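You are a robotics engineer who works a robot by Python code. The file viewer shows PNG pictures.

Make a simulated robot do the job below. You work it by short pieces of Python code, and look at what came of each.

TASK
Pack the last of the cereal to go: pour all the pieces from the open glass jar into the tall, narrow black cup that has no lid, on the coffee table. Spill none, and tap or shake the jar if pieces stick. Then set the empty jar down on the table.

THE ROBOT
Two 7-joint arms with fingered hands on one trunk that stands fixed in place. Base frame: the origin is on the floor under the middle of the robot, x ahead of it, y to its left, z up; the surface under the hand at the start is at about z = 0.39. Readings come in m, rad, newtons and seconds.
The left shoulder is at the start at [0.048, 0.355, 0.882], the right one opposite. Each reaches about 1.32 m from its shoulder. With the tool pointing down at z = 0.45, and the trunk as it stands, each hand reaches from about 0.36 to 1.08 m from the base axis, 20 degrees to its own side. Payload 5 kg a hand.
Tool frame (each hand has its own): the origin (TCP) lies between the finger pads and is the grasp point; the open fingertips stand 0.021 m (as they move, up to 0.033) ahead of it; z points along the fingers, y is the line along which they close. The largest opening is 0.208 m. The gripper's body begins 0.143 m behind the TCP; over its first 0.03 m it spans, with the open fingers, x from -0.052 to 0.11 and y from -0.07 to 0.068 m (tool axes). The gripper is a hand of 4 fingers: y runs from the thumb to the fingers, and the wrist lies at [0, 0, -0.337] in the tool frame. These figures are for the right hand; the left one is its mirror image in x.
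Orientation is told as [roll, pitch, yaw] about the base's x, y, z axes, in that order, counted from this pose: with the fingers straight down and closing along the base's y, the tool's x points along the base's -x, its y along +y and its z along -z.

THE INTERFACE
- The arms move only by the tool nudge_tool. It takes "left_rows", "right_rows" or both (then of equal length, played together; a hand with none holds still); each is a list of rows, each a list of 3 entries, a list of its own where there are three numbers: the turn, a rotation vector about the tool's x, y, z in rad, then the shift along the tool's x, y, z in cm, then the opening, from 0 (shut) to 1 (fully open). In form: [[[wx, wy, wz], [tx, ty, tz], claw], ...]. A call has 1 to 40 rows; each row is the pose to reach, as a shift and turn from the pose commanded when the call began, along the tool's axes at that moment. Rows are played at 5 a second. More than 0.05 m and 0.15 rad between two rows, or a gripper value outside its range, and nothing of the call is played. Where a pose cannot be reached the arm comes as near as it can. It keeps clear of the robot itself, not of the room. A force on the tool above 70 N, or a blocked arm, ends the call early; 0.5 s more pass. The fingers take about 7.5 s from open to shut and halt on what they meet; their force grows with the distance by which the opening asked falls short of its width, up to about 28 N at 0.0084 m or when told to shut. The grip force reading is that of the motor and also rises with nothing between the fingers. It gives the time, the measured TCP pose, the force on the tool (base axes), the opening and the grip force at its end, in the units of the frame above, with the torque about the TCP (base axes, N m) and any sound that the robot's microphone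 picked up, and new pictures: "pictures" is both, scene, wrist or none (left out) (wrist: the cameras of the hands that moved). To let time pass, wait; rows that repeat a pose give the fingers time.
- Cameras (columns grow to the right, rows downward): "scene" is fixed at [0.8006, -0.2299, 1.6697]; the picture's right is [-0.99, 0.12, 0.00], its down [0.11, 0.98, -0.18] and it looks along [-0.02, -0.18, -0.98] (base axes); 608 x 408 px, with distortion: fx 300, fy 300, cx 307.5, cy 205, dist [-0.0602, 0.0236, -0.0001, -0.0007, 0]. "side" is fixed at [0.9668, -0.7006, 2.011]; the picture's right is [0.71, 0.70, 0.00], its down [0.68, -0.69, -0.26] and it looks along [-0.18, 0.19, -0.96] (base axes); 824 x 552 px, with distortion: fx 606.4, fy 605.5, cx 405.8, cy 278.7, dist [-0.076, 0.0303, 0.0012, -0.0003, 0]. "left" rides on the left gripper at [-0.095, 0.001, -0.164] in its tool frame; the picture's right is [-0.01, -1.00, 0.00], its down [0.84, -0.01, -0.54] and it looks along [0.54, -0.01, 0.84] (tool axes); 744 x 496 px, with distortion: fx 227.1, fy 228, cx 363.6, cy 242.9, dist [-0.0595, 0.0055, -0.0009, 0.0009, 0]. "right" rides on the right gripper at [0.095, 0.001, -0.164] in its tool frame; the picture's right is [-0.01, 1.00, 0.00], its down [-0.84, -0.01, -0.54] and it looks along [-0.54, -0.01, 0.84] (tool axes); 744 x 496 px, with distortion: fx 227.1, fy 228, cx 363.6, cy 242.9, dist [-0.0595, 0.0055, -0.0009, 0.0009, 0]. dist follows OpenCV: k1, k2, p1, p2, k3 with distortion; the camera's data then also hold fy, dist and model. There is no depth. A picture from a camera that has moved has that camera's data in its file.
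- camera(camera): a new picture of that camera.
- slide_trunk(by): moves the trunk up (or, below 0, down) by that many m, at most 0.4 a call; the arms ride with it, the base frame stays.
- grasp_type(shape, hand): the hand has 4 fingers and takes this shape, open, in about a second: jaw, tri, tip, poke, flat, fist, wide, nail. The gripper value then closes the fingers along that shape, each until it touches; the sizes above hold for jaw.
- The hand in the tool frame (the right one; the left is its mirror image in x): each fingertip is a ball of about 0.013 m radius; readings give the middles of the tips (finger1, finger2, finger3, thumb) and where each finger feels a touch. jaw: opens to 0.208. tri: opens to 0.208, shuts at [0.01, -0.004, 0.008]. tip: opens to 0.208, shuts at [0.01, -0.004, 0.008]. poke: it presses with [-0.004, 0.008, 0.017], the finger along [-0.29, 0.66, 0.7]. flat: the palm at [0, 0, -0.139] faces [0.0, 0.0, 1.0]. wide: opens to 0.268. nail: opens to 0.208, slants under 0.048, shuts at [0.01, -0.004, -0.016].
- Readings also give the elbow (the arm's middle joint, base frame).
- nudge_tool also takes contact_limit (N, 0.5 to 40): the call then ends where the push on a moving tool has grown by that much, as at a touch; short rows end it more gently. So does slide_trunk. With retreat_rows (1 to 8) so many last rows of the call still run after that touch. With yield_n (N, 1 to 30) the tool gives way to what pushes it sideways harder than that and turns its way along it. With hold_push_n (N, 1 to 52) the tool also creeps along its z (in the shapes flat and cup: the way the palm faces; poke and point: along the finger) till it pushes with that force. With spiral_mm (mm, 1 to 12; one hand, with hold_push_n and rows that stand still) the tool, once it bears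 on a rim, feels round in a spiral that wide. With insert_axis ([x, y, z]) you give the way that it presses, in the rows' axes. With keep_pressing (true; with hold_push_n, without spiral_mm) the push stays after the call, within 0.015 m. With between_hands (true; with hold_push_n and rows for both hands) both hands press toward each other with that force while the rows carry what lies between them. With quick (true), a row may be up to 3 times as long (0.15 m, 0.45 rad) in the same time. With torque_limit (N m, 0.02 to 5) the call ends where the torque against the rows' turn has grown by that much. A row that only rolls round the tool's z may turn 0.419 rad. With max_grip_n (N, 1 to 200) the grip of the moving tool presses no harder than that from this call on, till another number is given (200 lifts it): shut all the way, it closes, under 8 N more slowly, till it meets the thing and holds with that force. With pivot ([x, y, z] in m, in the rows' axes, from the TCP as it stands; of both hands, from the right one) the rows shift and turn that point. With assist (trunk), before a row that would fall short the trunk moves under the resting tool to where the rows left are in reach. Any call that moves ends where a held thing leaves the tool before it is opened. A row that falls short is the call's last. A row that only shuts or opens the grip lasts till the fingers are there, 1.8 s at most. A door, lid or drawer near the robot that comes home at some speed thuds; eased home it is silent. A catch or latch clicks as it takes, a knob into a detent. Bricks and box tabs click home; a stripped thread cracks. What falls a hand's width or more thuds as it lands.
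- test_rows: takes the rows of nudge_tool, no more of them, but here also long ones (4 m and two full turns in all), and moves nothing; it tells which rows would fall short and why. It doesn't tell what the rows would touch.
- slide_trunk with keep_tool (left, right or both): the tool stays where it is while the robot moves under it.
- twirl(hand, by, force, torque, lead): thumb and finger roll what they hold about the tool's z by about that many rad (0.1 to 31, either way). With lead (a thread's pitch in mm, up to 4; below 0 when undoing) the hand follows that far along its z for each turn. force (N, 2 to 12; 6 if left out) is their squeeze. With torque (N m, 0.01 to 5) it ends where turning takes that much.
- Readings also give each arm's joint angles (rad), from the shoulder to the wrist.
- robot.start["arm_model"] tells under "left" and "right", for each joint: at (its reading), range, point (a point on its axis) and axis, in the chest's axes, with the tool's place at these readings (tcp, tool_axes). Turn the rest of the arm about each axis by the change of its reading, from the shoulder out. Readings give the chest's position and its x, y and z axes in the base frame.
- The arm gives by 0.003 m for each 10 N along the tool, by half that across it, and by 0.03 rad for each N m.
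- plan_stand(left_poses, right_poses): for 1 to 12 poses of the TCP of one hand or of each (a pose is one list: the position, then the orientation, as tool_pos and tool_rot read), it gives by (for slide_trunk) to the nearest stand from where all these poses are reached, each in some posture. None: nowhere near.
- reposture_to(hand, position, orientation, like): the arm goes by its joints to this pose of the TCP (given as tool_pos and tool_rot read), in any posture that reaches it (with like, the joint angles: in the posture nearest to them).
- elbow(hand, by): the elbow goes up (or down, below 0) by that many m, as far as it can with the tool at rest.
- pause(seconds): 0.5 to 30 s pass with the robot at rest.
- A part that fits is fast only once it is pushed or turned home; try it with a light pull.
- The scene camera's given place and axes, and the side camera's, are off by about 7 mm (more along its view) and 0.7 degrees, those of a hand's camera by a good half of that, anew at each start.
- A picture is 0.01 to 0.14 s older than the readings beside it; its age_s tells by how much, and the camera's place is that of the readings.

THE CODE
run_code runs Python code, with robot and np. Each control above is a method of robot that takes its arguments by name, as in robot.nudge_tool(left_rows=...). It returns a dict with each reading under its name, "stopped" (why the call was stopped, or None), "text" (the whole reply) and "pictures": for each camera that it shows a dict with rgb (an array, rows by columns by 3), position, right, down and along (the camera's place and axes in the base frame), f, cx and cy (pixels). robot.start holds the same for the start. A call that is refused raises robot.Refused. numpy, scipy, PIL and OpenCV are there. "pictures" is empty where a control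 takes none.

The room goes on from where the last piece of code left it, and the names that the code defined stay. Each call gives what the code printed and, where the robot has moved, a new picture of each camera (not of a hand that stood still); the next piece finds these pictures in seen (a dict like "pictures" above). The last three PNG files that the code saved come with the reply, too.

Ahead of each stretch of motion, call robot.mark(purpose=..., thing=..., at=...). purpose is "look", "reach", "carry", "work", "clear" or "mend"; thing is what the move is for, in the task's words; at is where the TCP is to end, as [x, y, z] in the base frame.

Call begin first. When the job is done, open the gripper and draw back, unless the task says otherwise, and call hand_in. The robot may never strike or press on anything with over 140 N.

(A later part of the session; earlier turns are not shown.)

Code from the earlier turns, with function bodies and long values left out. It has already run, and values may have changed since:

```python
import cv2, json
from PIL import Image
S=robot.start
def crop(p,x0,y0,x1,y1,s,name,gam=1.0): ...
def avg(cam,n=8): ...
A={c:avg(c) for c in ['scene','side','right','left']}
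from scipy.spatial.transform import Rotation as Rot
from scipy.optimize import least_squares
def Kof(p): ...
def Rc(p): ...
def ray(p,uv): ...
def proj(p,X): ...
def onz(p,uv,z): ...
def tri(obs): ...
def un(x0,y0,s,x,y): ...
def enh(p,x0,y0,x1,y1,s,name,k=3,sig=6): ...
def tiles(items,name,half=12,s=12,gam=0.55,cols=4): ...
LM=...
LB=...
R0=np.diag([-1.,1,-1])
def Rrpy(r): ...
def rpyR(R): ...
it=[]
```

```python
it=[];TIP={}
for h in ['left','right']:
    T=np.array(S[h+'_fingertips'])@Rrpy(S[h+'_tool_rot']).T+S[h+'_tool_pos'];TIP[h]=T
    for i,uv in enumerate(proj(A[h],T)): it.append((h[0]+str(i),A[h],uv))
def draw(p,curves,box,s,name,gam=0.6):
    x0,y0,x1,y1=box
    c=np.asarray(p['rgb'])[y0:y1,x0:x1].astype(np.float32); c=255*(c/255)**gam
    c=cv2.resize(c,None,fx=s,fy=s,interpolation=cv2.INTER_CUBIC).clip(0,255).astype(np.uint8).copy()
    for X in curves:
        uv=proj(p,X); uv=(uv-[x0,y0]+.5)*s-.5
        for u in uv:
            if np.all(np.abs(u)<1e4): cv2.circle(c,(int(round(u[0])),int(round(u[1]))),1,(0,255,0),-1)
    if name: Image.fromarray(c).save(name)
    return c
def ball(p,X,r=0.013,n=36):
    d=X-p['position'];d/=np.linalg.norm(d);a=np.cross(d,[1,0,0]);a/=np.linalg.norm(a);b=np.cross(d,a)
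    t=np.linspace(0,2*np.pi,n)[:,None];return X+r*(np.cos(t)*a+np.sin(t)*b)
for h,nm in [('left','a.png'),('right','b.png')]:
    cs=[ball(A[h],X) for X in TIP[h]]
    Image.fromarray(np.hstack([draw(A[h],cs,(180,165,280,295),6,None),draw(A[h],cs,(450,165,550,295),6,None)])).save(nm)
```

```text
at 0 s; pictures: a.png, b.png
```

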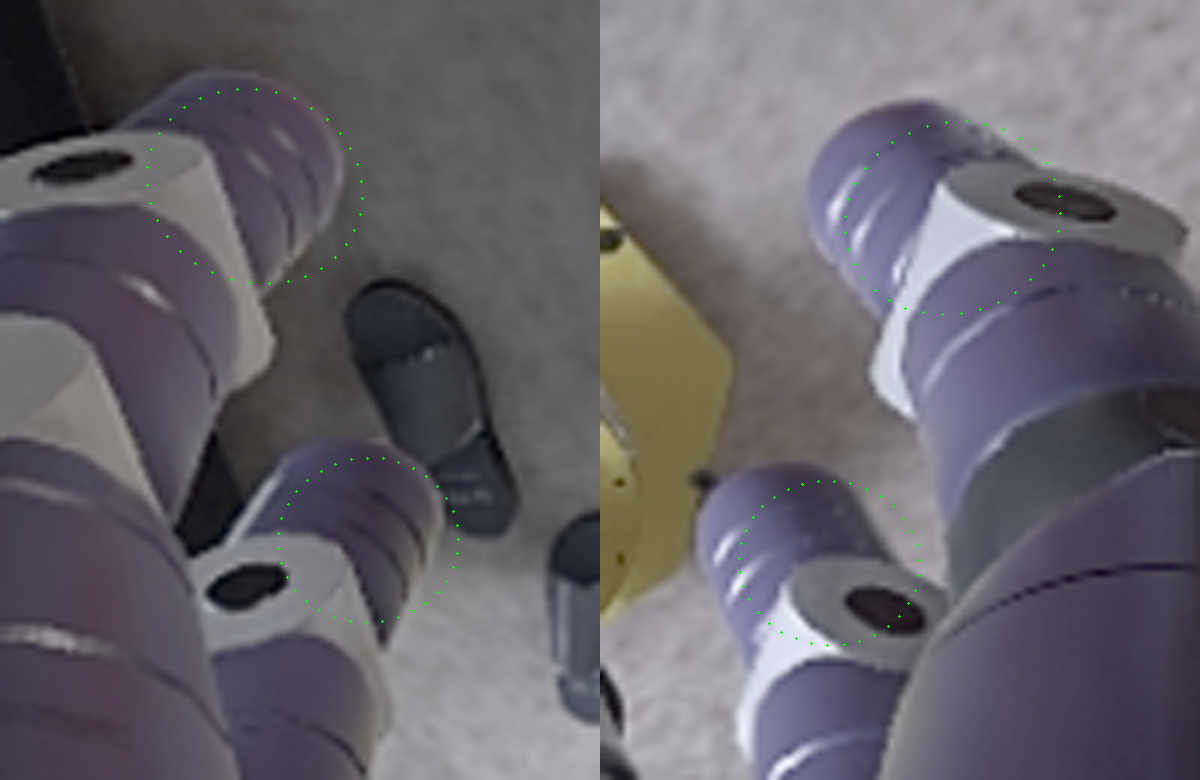

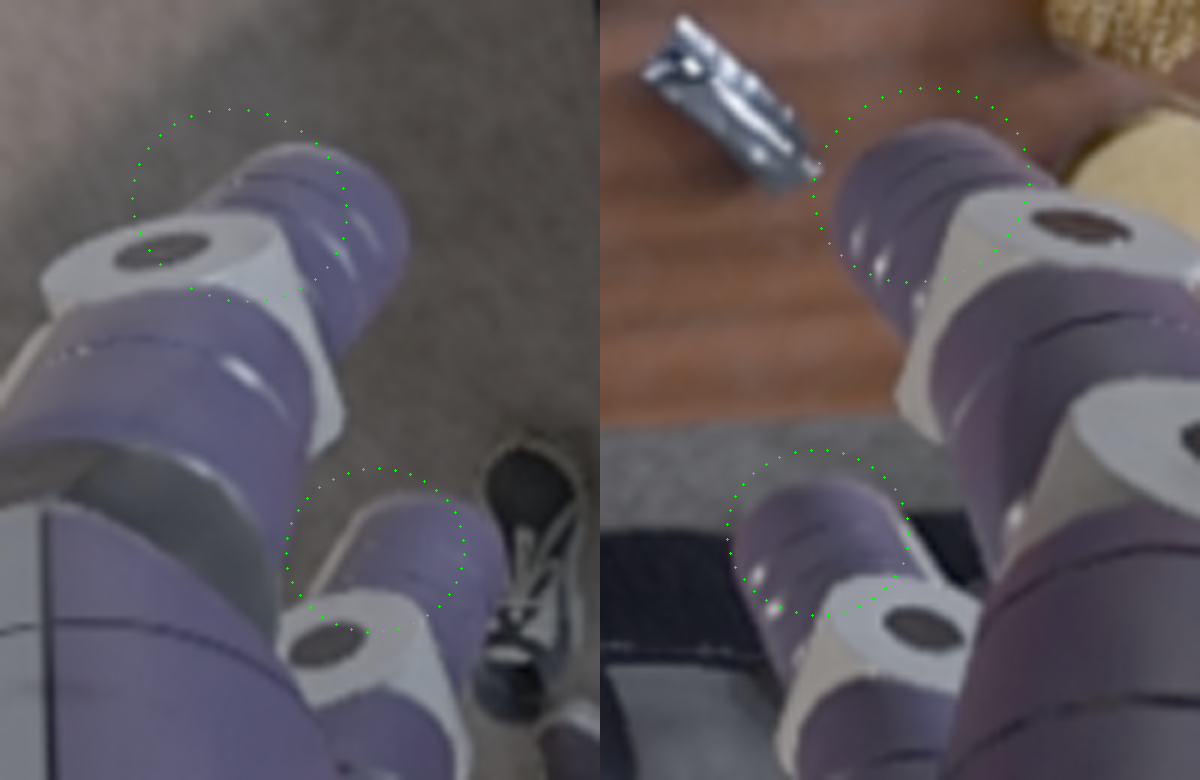

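```python
OBS=dict(
c1=[('side',(545.9,169.2)),('scene',(340.5,354.8)),('right',(688.9,1.7)),('left',(308.3,143.7))],
c2=[('side',(640.2,379.4)),('scene',(192.1,298.1)),('right',(585.2,229.4))],
c3=[('side',(246.8,528.0)),('right',(301.7,243.4))],
c4=[('scene',(414,115.2)),('right',(251.3,23.7))],
b1=[('side',(409.3,253.0)),('scene',(348.9,229.5)),('right',(513,63.0)),('left',(496.7,85.0))],
b2=[('side',(367.8,265.1)),('scene',(358.6,203.9)),('right',(465.2,61.1)),('left',(541.6,89.2))],
b3=[('side',(391.8,346.2)),('scene',(307.3,183.7)),('right',(449.6,160.4))],
b4=[('side',(435.3,333.0)),('scene',(297.4,208.3)),('right',(489.8,160.2))],
b1b=[('scene',(346.3,232.4)),('left',(480.5,86.5))],
b3b=[('side',(392.2,351.0)),('right',(440.3,153.8))],
cup=[('side',un(330,410,9,454,468)),('scene',un(225,100,13,388,333)),('right',un(370,205,10,422,612))],
lid=[('side',un(440,260,6,591,596)),('scene',un(215,215,10,300,386))],
rug=[('scene',(335.6,386.8)),('left',(305.2,151.8)),('side',(573.6,172.2))],
)
TO=[('scene',TIP['right'][0],(346.2,108.9),1),('scene',TIP['right'][1],(325.6,101.8),1),('scene',TIP['left'][2],(405.3,308.4),1),('scene',TIP['left'][3],(382.6,299.3),1),('scene',TIP['left'][0],(347.6,396.3),1),
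('side',TIP['left'][0],(594.3,86.5),1.2),('side',TIP['left'][2],(478.8,90.2),1.2),('side',TIP['left'][3],(488.2,114.5),1.2),('side',TIP['right'][0],(315.8,288.3),1.2),('side',TIP['right'][1],(325,319),1.2),('side',TIP['right'][2],(198.3,356.9),1.2)]
for h,offs in dict(left=dict(ul=(-3.3,-3.2),ll=(-2.7,-3.3),ur=(-6.3,-3.5),lr=(-7,-3)),right=dict(ul=(10.3,5.5),ll=(7.5,4.2),ur=(3,5.3),lr=(.8,4.8))).items():
    for X in TIP[h]:
        uv=proj(A[h],X)[0]; k=('u' if uv[1]<230 else 'l')+('l' if uv[0]<363 else 'r')
        TO.append((h,X,uv+offs[k],2))
cams=['scene','side','right','left']
def corr(p,d):
    q=dict(p);R=Rc(p);U,_,Vt=np.linalg.svd(R);R=U@Vt
    R2=R@Rot.from_rotvec(d[3:]).as_matrix()
    q['position']=p['position']+R@d[:3];q['right'],q['down'],q['along']=R2.T;return q
names=list(OBS)
x0=np.r_[np.zeros(24),np.concatenate([tri([(A[c],uv) for c,uv in OBS[n]])[0] for n in names]),0.39,0.46]
def res(x):
    C={c:corr(A[c],x[6*i:6*i+6]) for i,c in enumerate(cams)};r=[]
    for i,c in enumerate(cams):
        k=1 if i<2 else .55
        r+=list(x[6*i:6*i+3]/(np.array([.005,.005,.008])*k))+list(x[6*i+3:6*i+6]/(.009*k))
    for j,n in enumerate(names):
        X=x[24+3*j:27+3*j]
        for c,uv in OBS[n]: r+=list((proj(C[c],X)[0]-uv)/0.45)
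        if n[0]=='c' and n!='cup' or n in('b1b','b3b'): r.append((X[2]-x[-2])/.0005)
        if n in('b1','b2','b3','b4'): r.append((X[2]-x[-1])/.0005)
        if n=='rug': r.append((X[2]-.005)/.006)
    for c,X,uv,s in TO: r+=list((proj(C[c],X)[0]-uv)/s)
    r.append((x[-2]-.39)/.005)
    return np.array(r)
sol=least_squares(res,x0,loss='soft_l1');x=sol.x
D={c:x[6*i:6*i+6] for i,c in enumerate(cams)};print(D,x[-2:],sol.cost,len(sol.fun))
C={c:corr(A[c],D[c]) for c in cams}
PT={n:x[24+3*j:27+3*j] for j,n in enumerate(names)}
for n in names: print(n,PT[n],[np.round(proj(C[c],PT[n])[0]-uv,1) for c,uv in OBS[n]])
print([np.round(proj(C[c],X)[0]-uv,1) for c,X,uv,s in TO])
```

```text
{'scene': array([-0.0034,  0.0093, -0.0024,  0.0108, -0.0151, -0.0033]), 'side': array([ 0.0022, -0.0025,  0.0013, -0.0026,  0.0088, -0.0015]), 'right': array([-0.004 , -0.0018, -0.0053,  0.0093, -0.0045, -0.0012]), 'left': array([ 0.0043,  0.0011, -0.0035, -0.0117, -0.0002, -0.001 ])} [0.3818 0.4697] 86.4188774083434 148
c1 [0.7302 0.1552 0.3817] [array([-0. ,  0.2]), array([ 0. , -0.1]), array([ 0.1, -0.1]), array([ 0. , -0.1])]
c2 [ 1.3198 -0.1301  0.3818] [array([0.3, 0. ]), array([ 0.3, -0. ]), array([-0.2, -0.1])]
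c3 [ 0.8411 -1.1242  0.3817] [array([-0. , -0.2]), array([-0. ,  0.4])]
c4 [ 0.2528 -0.8433  0.3818] [array([ 0. , -0.2]), array([ 0.1, -0. ])]
b1 [ 0.6433 -0.335   0.4697] [array([-0.1,  0.2]), array([-0.2,  0.4]), array([-0.1,  0. ]), array([-0. ,  0.2])]
b2 [ 0.5881 -0.4352  0.4695] [array([ 0. , -0.1]), array([0.2, 0.2]), array([0.2, 0. ]), array([ 0.6, -0.1])]
b3 [ 0.7867 -0.544   0.4697] [array([0.3, 0.1]), array([0.2, 0. ]), array([-0.2, -0.1])]
b4 [ 0.8408 -0.4424  0.4697] [array([-0.4,  0. ]), array([-0.4,  0.9]), array([-0., -0.])]
b1b [ 0.643  -0.3347  0.3818] [array([ 0. , -0.1]), array([-0.1,  0. ])]
b3b [ 0.7856 -0.5441  0.3818] [array([0.1, 0. ]), array([-0.1, -0. ])]
cup [ 0.9659 -0.7607  0.6071] [array([ 0., -0.]), array([0.1, 0.2]), array([-0.2,  0.2])]
lid [ 1.0797 -0.2917  0.413 ] [array([-0.1, -0. ]), array([-0.1,  0.1])]
rug [0.7543 0.4156 0.0048] [array([-0.3, -0.5]), array([-29.1,   0.5]), array([-0.2,  0. ])]
[array([-0.5, -2.2]), array([-0.1, -2.1]), array([0.1, 0.2]), array([0.1, 0.5]), array([ 0.2, -0.1]), array([-0.1, -0.5]), array([ 0.1, -0.4]), array([ 0.5, -0.9]), array([-0.1,  1.2]), array([-0.5, -0.3]), array([ 0.3, -0.3]), array([ 0.7, -0. ]), array([ 0.4, -0.8]), array([ 0.7, -0.9]), array([-0.9,  0.3]), array([-1. ,  0.4]), array([ 1.6, -0.9]), array([ 0.4, -0.7]), array([-0.4, -0.2])]
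at 0 s; pictures: none, as the robot has not moved
```

```python
OBS['rug']=[o for o in OBS['rug'] if o[0]!='left']
sol=least_squares(res,x,loss='soft_l1');x=sol.x
D={c:x[6*i:6*i+6] for i,c in enumerate(cams)};print(D,x[-2:],sol.cost)
C={c:corr(A[c],D[c]) for c in cams}
PT={n:x[24+3*j:27+3*j] for j,n in enumerate(names)};print(PT['cup'],PT['lid'])
ZT=x[-2]
def circ(c,r,n=48,R=np.eye(3)):
    t=np.linspace(0,2*np.pi,n,endpoint=False);return np.array(c)+r*np.c_[np.cos(t),np.sin(t),0*t]@R.T
cup=PT['cup']
cs=[circ(cup,0.049),circ([cup[0],cup[1],ZT],0.035)]
Image.fromarray(np.hstack([draw(C['side'],cs,(350,420,410,500),8,None),draw(C['scene'],cs,(225,95,285,175),8,None),draw(C['right'],cs,(380,205,440,285),8,None)])).save('a.png')
print(tri([(C['side'],un(440,260,6,430,372)),(C['scene'],un(215,215,10,572,415)),(C['right'],un(490,110,8,460,440))]))
jb=onz(C['side'],un(470,275,10,355,458),ZT);print(jb)
cs=[circ([jb[0],jb[1],z],0.053) for z in (ZT,ZT+0.18)]
Image.fromarray(np.hstack([draw(C['side'],cs,(475,280,545,350),9,None),draw(C['scene'],cs,(240,220,310,290),9,None)])).save('b.png')
_=draw(C['right'],cs,(505,125,615,215),9,'c.png')
```

```text
{'scene': array([-0.0033,  0.0071, -0.0031,  0.0092, -0.0154, -0.0032]), 'side': array([ 0.0004, -0.0011,  0.0017, -0.0015,  0.0102, -0.0016]), 'right': array([-0.0041, -0.0019, -0.0059,  0.0082, -0.0031,  0.0001]), 'left': array([ 0.0035,  0.0016, -0.0028, -0.0089,  0.0022,  0.0009])} [0.3857 0.4725] 20.3273704373169
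[ 0.9658 -0.7601  0.6091] [ 1.0796 -0.2918  0.4161]
(array([ 0.9628, -0.2674,  0.4244]), [0.0021, 0.0033, 0.0026])
[ 0.9468 -0.268   0.3857]
at 0 s; pictures: a.png, b.png, c.png
```

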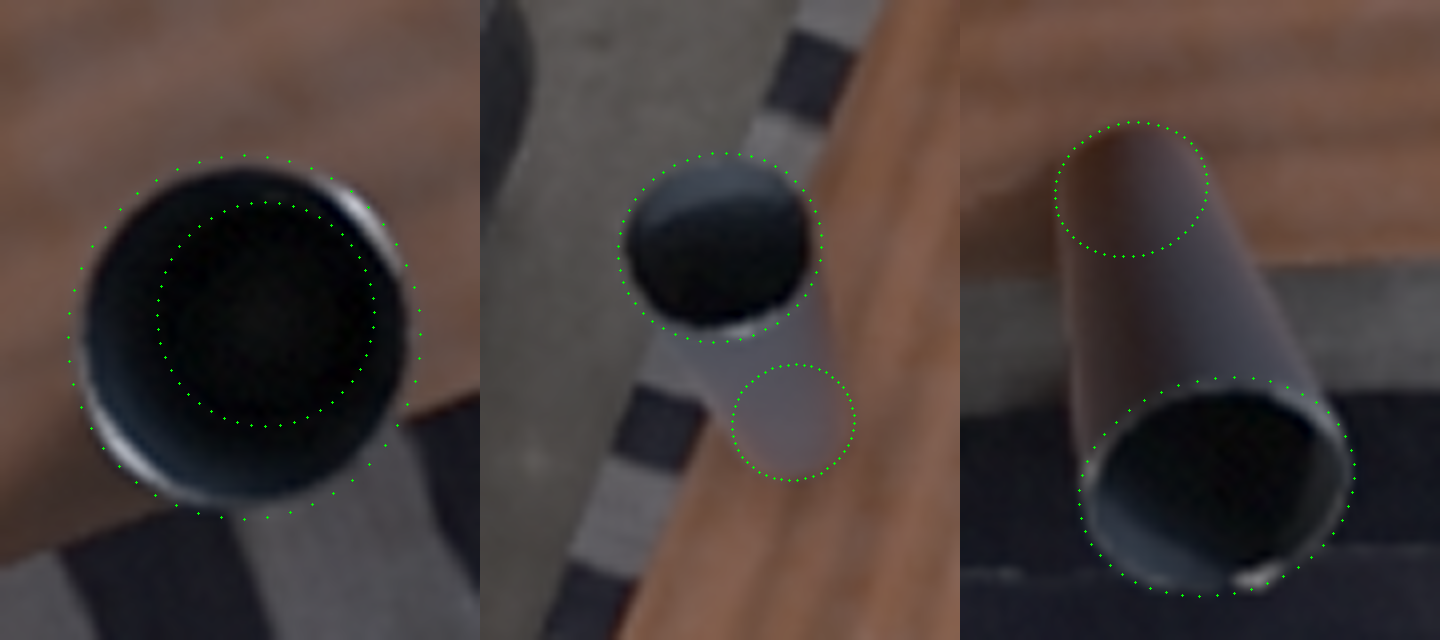

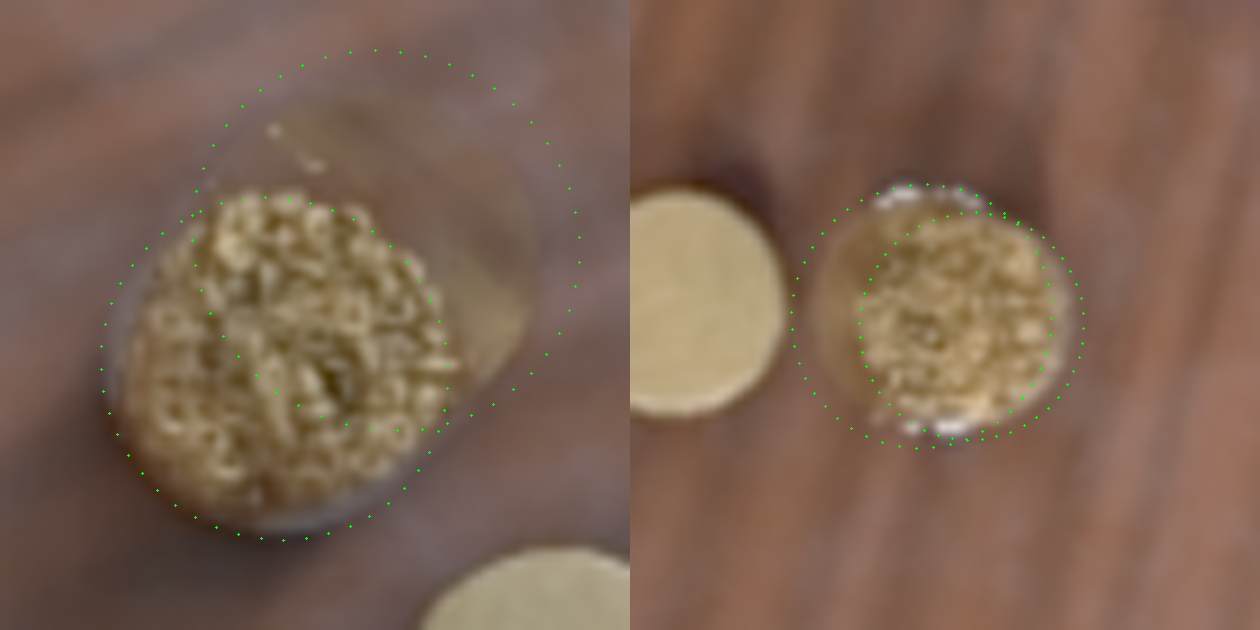

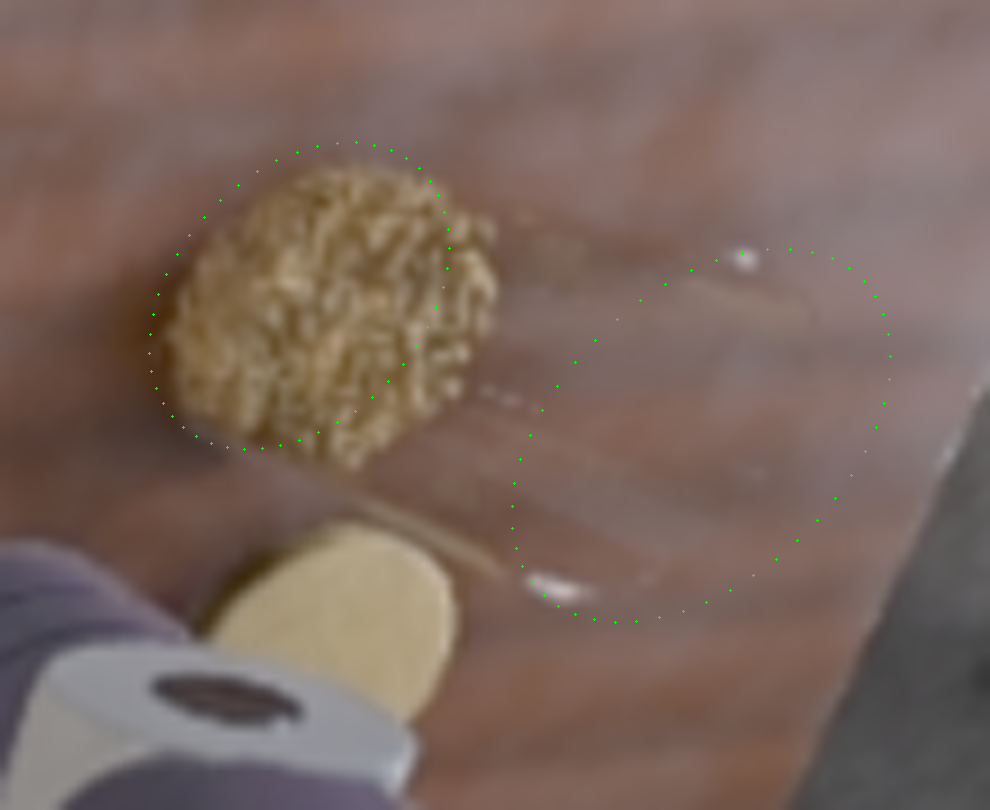

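```python
for c in ['side','right','scene']:
    A[c]=avg(c,24);C[c]=corr(A[c],D[c])
def E(p,k=6,sig=2.5):
    im=np.asarray(p['rgb']).astype(np.float32);q=dict(p);q['rgb']=((im-cv2.GaussianBlur(im,(0,0),sig))*k+128).clip(0,255);return q
jb=np.array([0.9468,-0.269])
cs=[circ([*jb,ZT+z],r,30) for z,r in [(0.003,0.05),(0.145,0.05),(0.17,0.044)]]
Image.fromarray(np.hstack([draw(E(C['side'],9),cs,(475,280,545,350),10,None,1),draw(E(C['side'],9),[],(475,280,545,350),10,None,1)])).save('a.png')
Image.fromarray(np.hstack([draw(E(C['right'],10),cs,(515,135,605,205),8,None,1),draw(E(C['right'],10),[],(515,135,605,205),8,None,1)])).save('b.png')
Image.fromarray(np.hstack([draw(E(C['scene'],6),cs,(250,232,298,278),14,None,1),draw(E(C['scene'],6),[],(250,232,298,278),14,None,1)])).save('c.png')
```

```text
at 0 s; pictures: a.png, b.png, c.png
```

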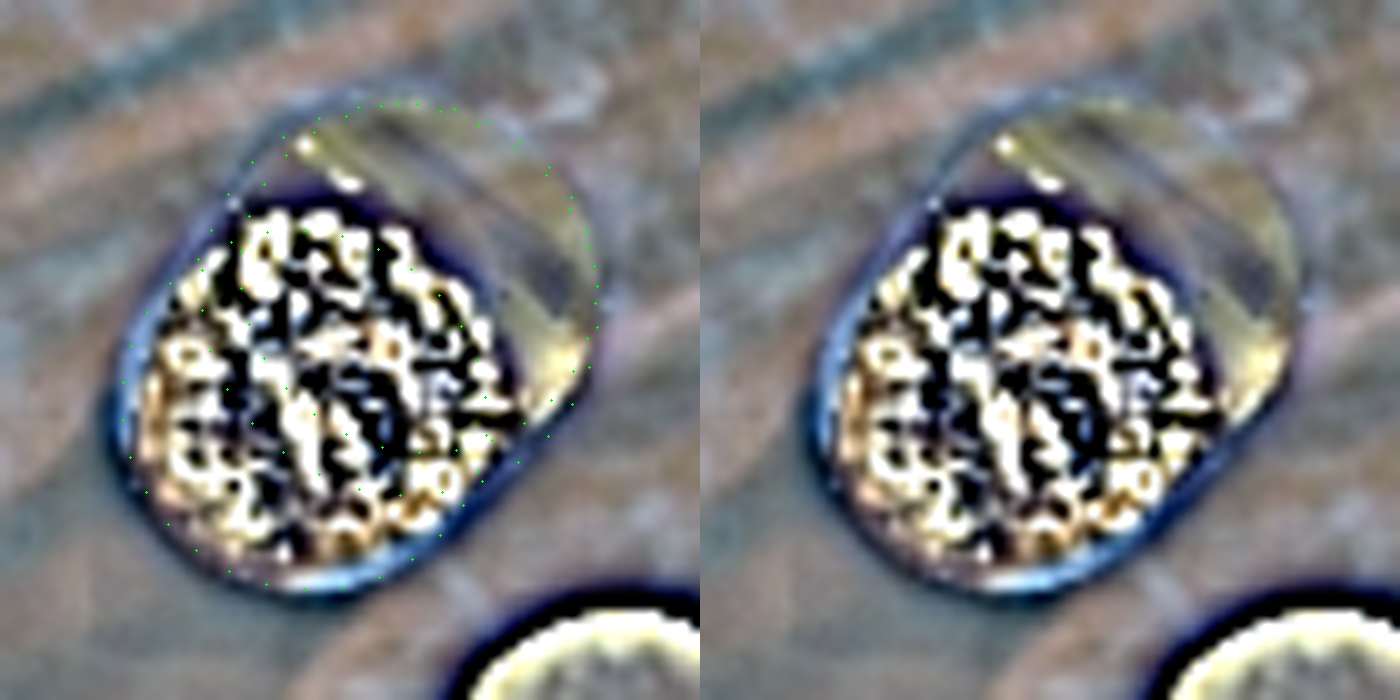

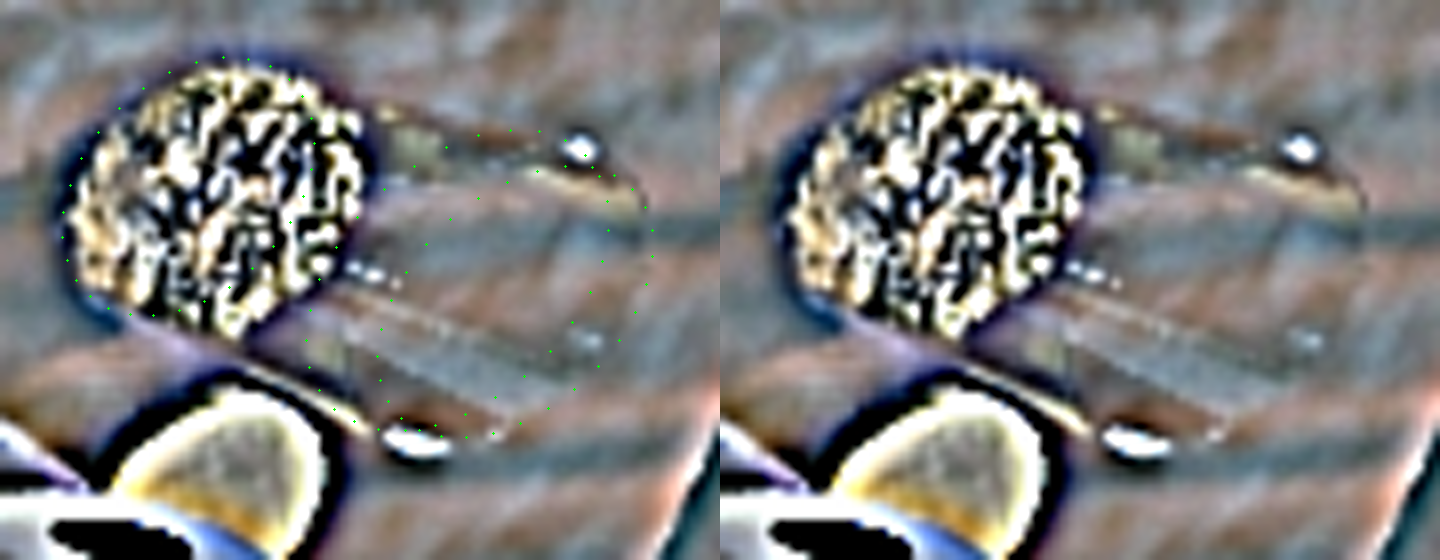

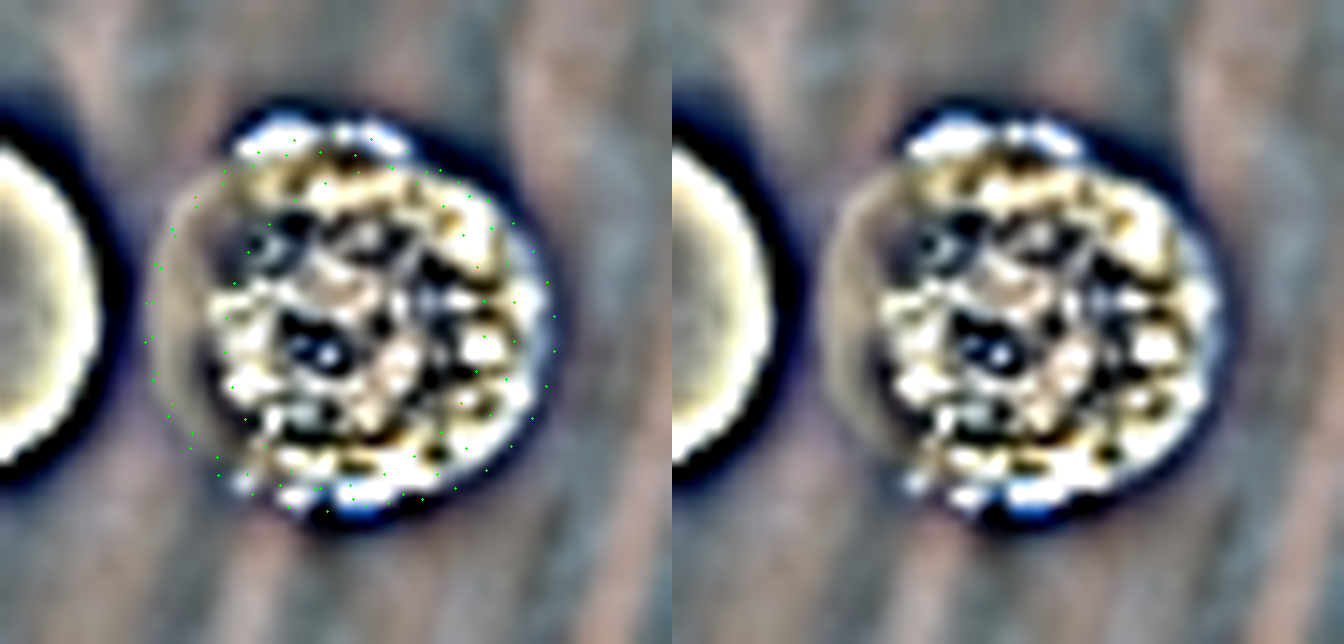

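```python
Image.fromarray(np.vstack([np.hstack([draw(C['side'],[],(430,250,480,295),12,None),draw(C['scene'],[],(300,225,350,270),12,None)]),np.hstack([draw(C['right'],[],(515,75,565,120),12,None),draw(C['left'],[],(435,25,485,70),12,None)])])).save('a.png')
print('vase',tri([(C['side'],(326,236)),(C['scene'],(387,184)),(C['left'],(601,127))]))
print('glass',tri([(C['side'],(342,280)),(C['scene'],(358,179)),(C['right'],(438,77))]))
print('cola',tri([(C['side'],(268,476)),(C['scene'],(291,78)),(C['right'],(323,250))]))
print('shaker',tri([(C['side'],(256,434)),(C['scene'],(314,88)),(C['right'],(317,215))]))
print('bottle',tri([(C['side'],(258,401)),(C['right'],(320,195))]))
print('candy',onz(C['side'],(445,370),ZT+.01))
_=draw(C['side'],[],(0,0,350,380),3,'b.png')
_=draw(C['scene'],[],(300,0,440,130),7,'c.png')
```

```text
vase (array([ 0.493 , -0.4764,  0.5899]), [0.0024, 0.0022, 0.0011])
glass (array([ 0.587 , -0.5213,  0.538 ]), [0.0018, 0.003, 0.0023])
cola (array([ 0.8078, -0.9609,  0.5875]), [0.001, 0.0011, 0.0002])
shaker (array([ 0.7173, -0.9214,  0.5634]), [0.0003, 0.0009, 0.0011])
bottle (array([ 0.6693, -0.8665,  0.5985]), [0.0043, 0.0043])
candy [ 0.9228 -0.4827  0.3957]
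at 0 s; pictures: a.png, b.png, c.png
```

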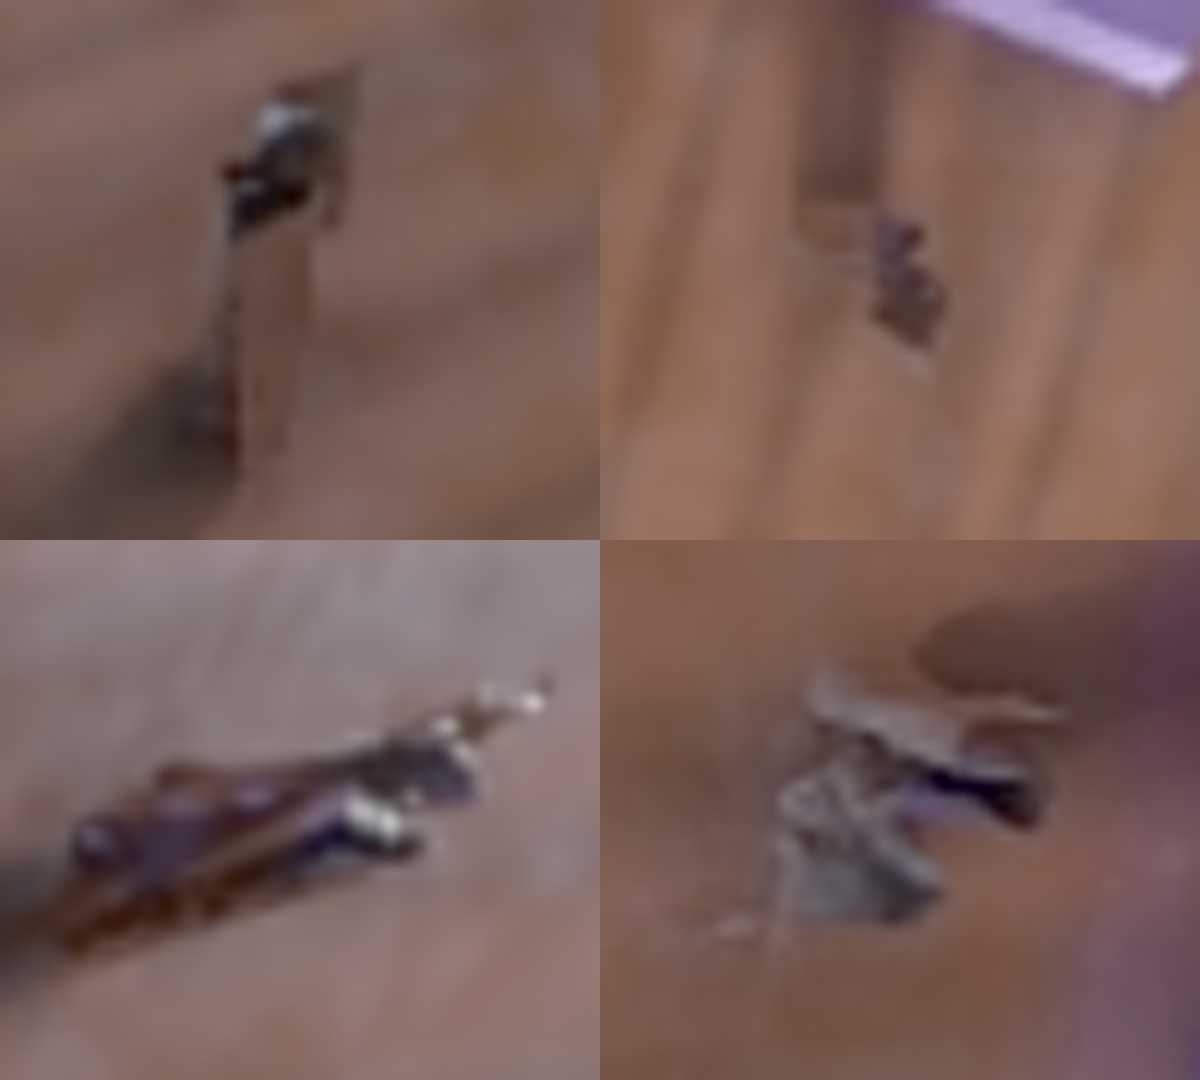

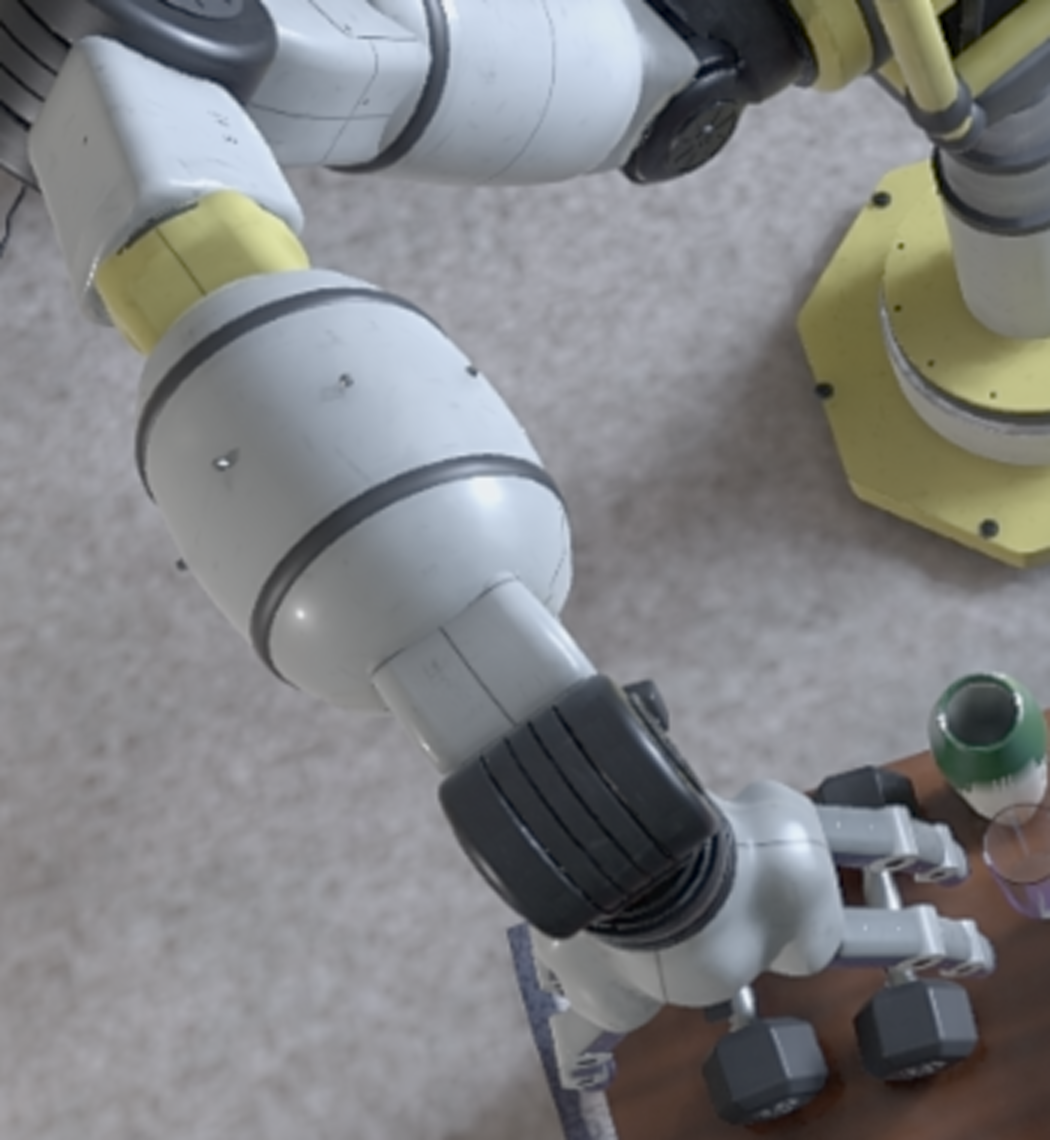

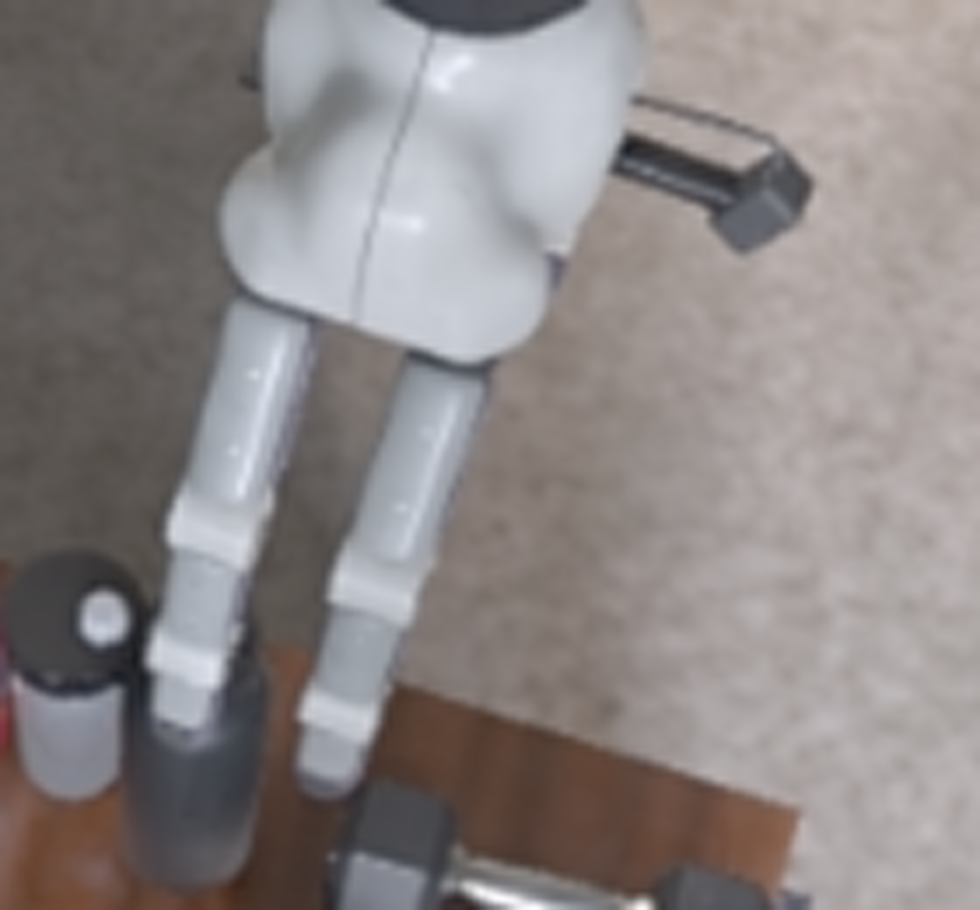

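```python
print('base',tri([(C['side'],un(430,250,12,255,470)),(C['right'],un(515,75,12,80,405))]))
print('top',tri([(C['side'],un(430,250,12,355,70)),(C['right'],un(515,75,12,540,155))]))
for c,uv in [('scene',un(300,225,12,200,200)),('scene',un(300,225,12,330,370)),('scene',un(300,225,12,320,220)),('left',un(435,25,12,100,400)),('left',un(435,25,12,220,130)),('side',un(430,250,12,200,420)),('side',un(430,250,12,290,470))]: print(c,onz(C[c],uv,ZT))
AM=S['arm_model']['right'];q0=np.array(AM['at']);QR=np.array(AM['range']);AP=np.array(AM['point']);AX=np.array(AM['axis']);AX/=np.linalg.norm(AX,axis=1)[:,None]
chest=[np.array(S['chest position']),np.array(S['chest axes']).T]
TA=Rot.from_matrix(np.array(AM['tool_axes']).T).as_matrix()
def rv(v): return Rot.from_rotvec(v).as_matrix()
def rod(a,t):
    K=np.array([[0,-a[2],a[1]],[a[2],0,-a[0]],[-a[1],a[0],0]]);return np.eye(3)+np.sin(t)*K+(1-np.cos(t))*K@K
def fk(q):
    t=chest[0].copy();R=chest[1].copy();ps=[];ax=[]
    for i in range(7):
        ps.append(R@AP[i]+t);ax.append(R@AX[i])
        Q=rod(AX[i],q[i]-q0[i]);t=t+R@(AP[i]-Q@AP[i]);R=R@Q
    return R@np.array(AM['tcp'])+t,R@TA,np.array(ps),np.array(ax)
print(fk(q0)[:3],Rrpy(S['right_tool_rot']))
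def ik(p,R,q,it=30):
    q=q.copy()
    for _ in range(it):
        a,B,ps,ax=fk(q);e=np.r_[p-a,Rot.from_matrix(R@B.T).as_rotvec()]
        if np.abs(e).max()<1e-4:break
        J=np.r_[np.cross(ax,a-ps).T,ax.T];dq=J.T@np.linalg.solve(J@J.T+1e-4*np.eye(6),e)
        q=np.clip(q+dq*min(1,.3/np.abs(dq).max()),QR[:,0],QR[:,1])
    return q,np.abs(e).max()
def Rside(az,pitch,up):
    az,pitch=np.radians([az,pitch]);z=np.array([np.cos(az)*np.cos(pitch),np.sin(az)*np.cos(pitch),-np.sin(pitch)])
    y=np.array([-np.sin(az),np.cos(az),0])*(-1 if up else 1);return np.c_[np.cross(y,z),y,z]
cur=[np.array(S['right_tool_pos']),Rrpy(S['right_tool_rot'])]
def rows_of(poses,base=None):
    p0,Rb=base or cur
    return [[Rot.from_matrix(Rb.T@R).as_rotvec().tolist(),(100*Rb.T@(p-p0)).tolist(),float(g)] for p,R,g in poses]
for up in (0,1):
  for az in (-45,-35,60):
    R=Rside(az,20,up);p=np.r_[jb,ZT+.08]
    r=robot.test_rows(right_rows=rows_of([(p+[0,0,.2],R,1),(p,R,1)]));print(up,az,r['text'])
```

```text
base (array([ 0.7767, -0.3041,  0.3984]), [0.0073, 0.0073])
top (array([ 0.7441, -0.2497,  0.4874]), [0.0009, 0.0009])
scene [ 0.7765 -0.3108  0.3857]
scene [ 0.7378 -0.2463  0.3857]
scene [ 0.735  -0.299   0.3857]
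left [ 0.7476 -0.2637  0.3857]
left [ 0.7805 -0.3003  0.3857]
side [ 0.7623 -0.3076  0.3857]
side [ 0.7853 -0.3016  0.3857]
(array([ 0.6405, -0.729 ,  0.9535]), array([[-0.8803,  0.4744,  0.0002],
       [ 0.4744,  0.8803, -0.    ],
       [-0.0002,  0.0001, -1.    ]]), array([[ 0.0479, -0.268 ,  0.8822],
       [ 0.0479, -0.3547,  0.8822],
       [ 0.0753, -0.4431,  1.0039],
       [ 0.1755, -0.6491,  1.2798],
       [ 0.3234, -0.6889,  1.3041],
       [ 0.6405, -0.729 ,  1.2907],
       [ 0.6405, -0.729 ,  1.2357]])) [[-0.88    0.475  -0.0009]
 [ 0.475   0.88    0.0005]
 [ 0.001  -0.     -1.    ]]
0 -45 right hand would fall short: row 1, 2 (row 1: joint 2, 7 at its end (1 is at the shoulder); short by 0.338 m and 0.681 rad; another posture of the arm reaches the last pose; with assist the robot looks for a place from which the rows are in reach)
right fingertips at the last pose, as now bent (base frame): [[1.028, -0.186, 0.436], [1.042, -0.2, 0.49], [0.878, -0.364, 0.49], [0.863, -0.35, 0.436]]
0 -35 right hand would fall short: row 1, 2 (row 1: joint 1, 7 at its end (1 is at the shoulder); short by 0.298 m and 0.576 rad; another posture of the arm reaches the last pose; with assist the robot looks for a place from which the rows are in reach)
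right fingertips at the last pose, as now bent (base frame): [[1.013, -0.173, 0.436], [1.029, -0.184, 0.49], [0.896, -0.375, 0.49], [0.878, -0.364, 0.436]]
0 60 right hand would fall short: row 2 (row 2: joint 1, 2 at its end (1 is at the shoulder); short by 0.054 m and 0.0 rad; another posture of the arm reaches the last pose; with assist the robot looks for a place from which the rows are in reach)
right fingertips at the last pose, as now bent (base frame): [[0.846, -0.212, 0.435], [0.856, -0.195, 0.49], [1.057, -0.311, 0.49], [1.048, -0.33, 0.436]]
1 -45 right hand would fall short: row 1, 2 (row 1: joint 2, 6 at its end (1 is at the shoulder); short by 0.343 m and 1.588 rad; another posture of the arm reaches the last pose; with assist the robot looks for a place from which the rows are in reach)
right fingertips at the last pose, as now bent (base frame): [[0.878, -0.364, 0.49], [0.864, -0.35, 0.435], [1.028, -0.186, 0.436], [1.042, -0.199, 0.49]]
1 -35 right hand would fall short: row 1, 2 (row 1: joint 2, 6 at its end (1 is at the shoulder); short by 0.318 m and 1.553 rad; another posture of the arm reaches the last pose; with assist the robot looks for a place from which the rows are in reach)
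right fingertips at the last pose, as now bent (base frame): [[0.896, -0.375, 0.49], [0.88, -0.363, 0.435], [1.013, -0.173, 0.436], [1.029, -0.183, 0.49]]
1 60 right hand would fall short: row 2 (row 2: joint 1, 2 at its end (1 is at the shoulder); short by 0.054 m and 0.0 rad; another posture of the arm reaches the last pose; with assist the robot looks for a place from which the rows are in reach)
right fingertips at the last pose, as now bent (base frame): [[1.057, -0.311, 0.49], [1.047, -0.328, 0.436], [0.846, -0.212, 0.435], [0.855, -0.195, 0.49]]
at 0 s; pictures: scene, side
```

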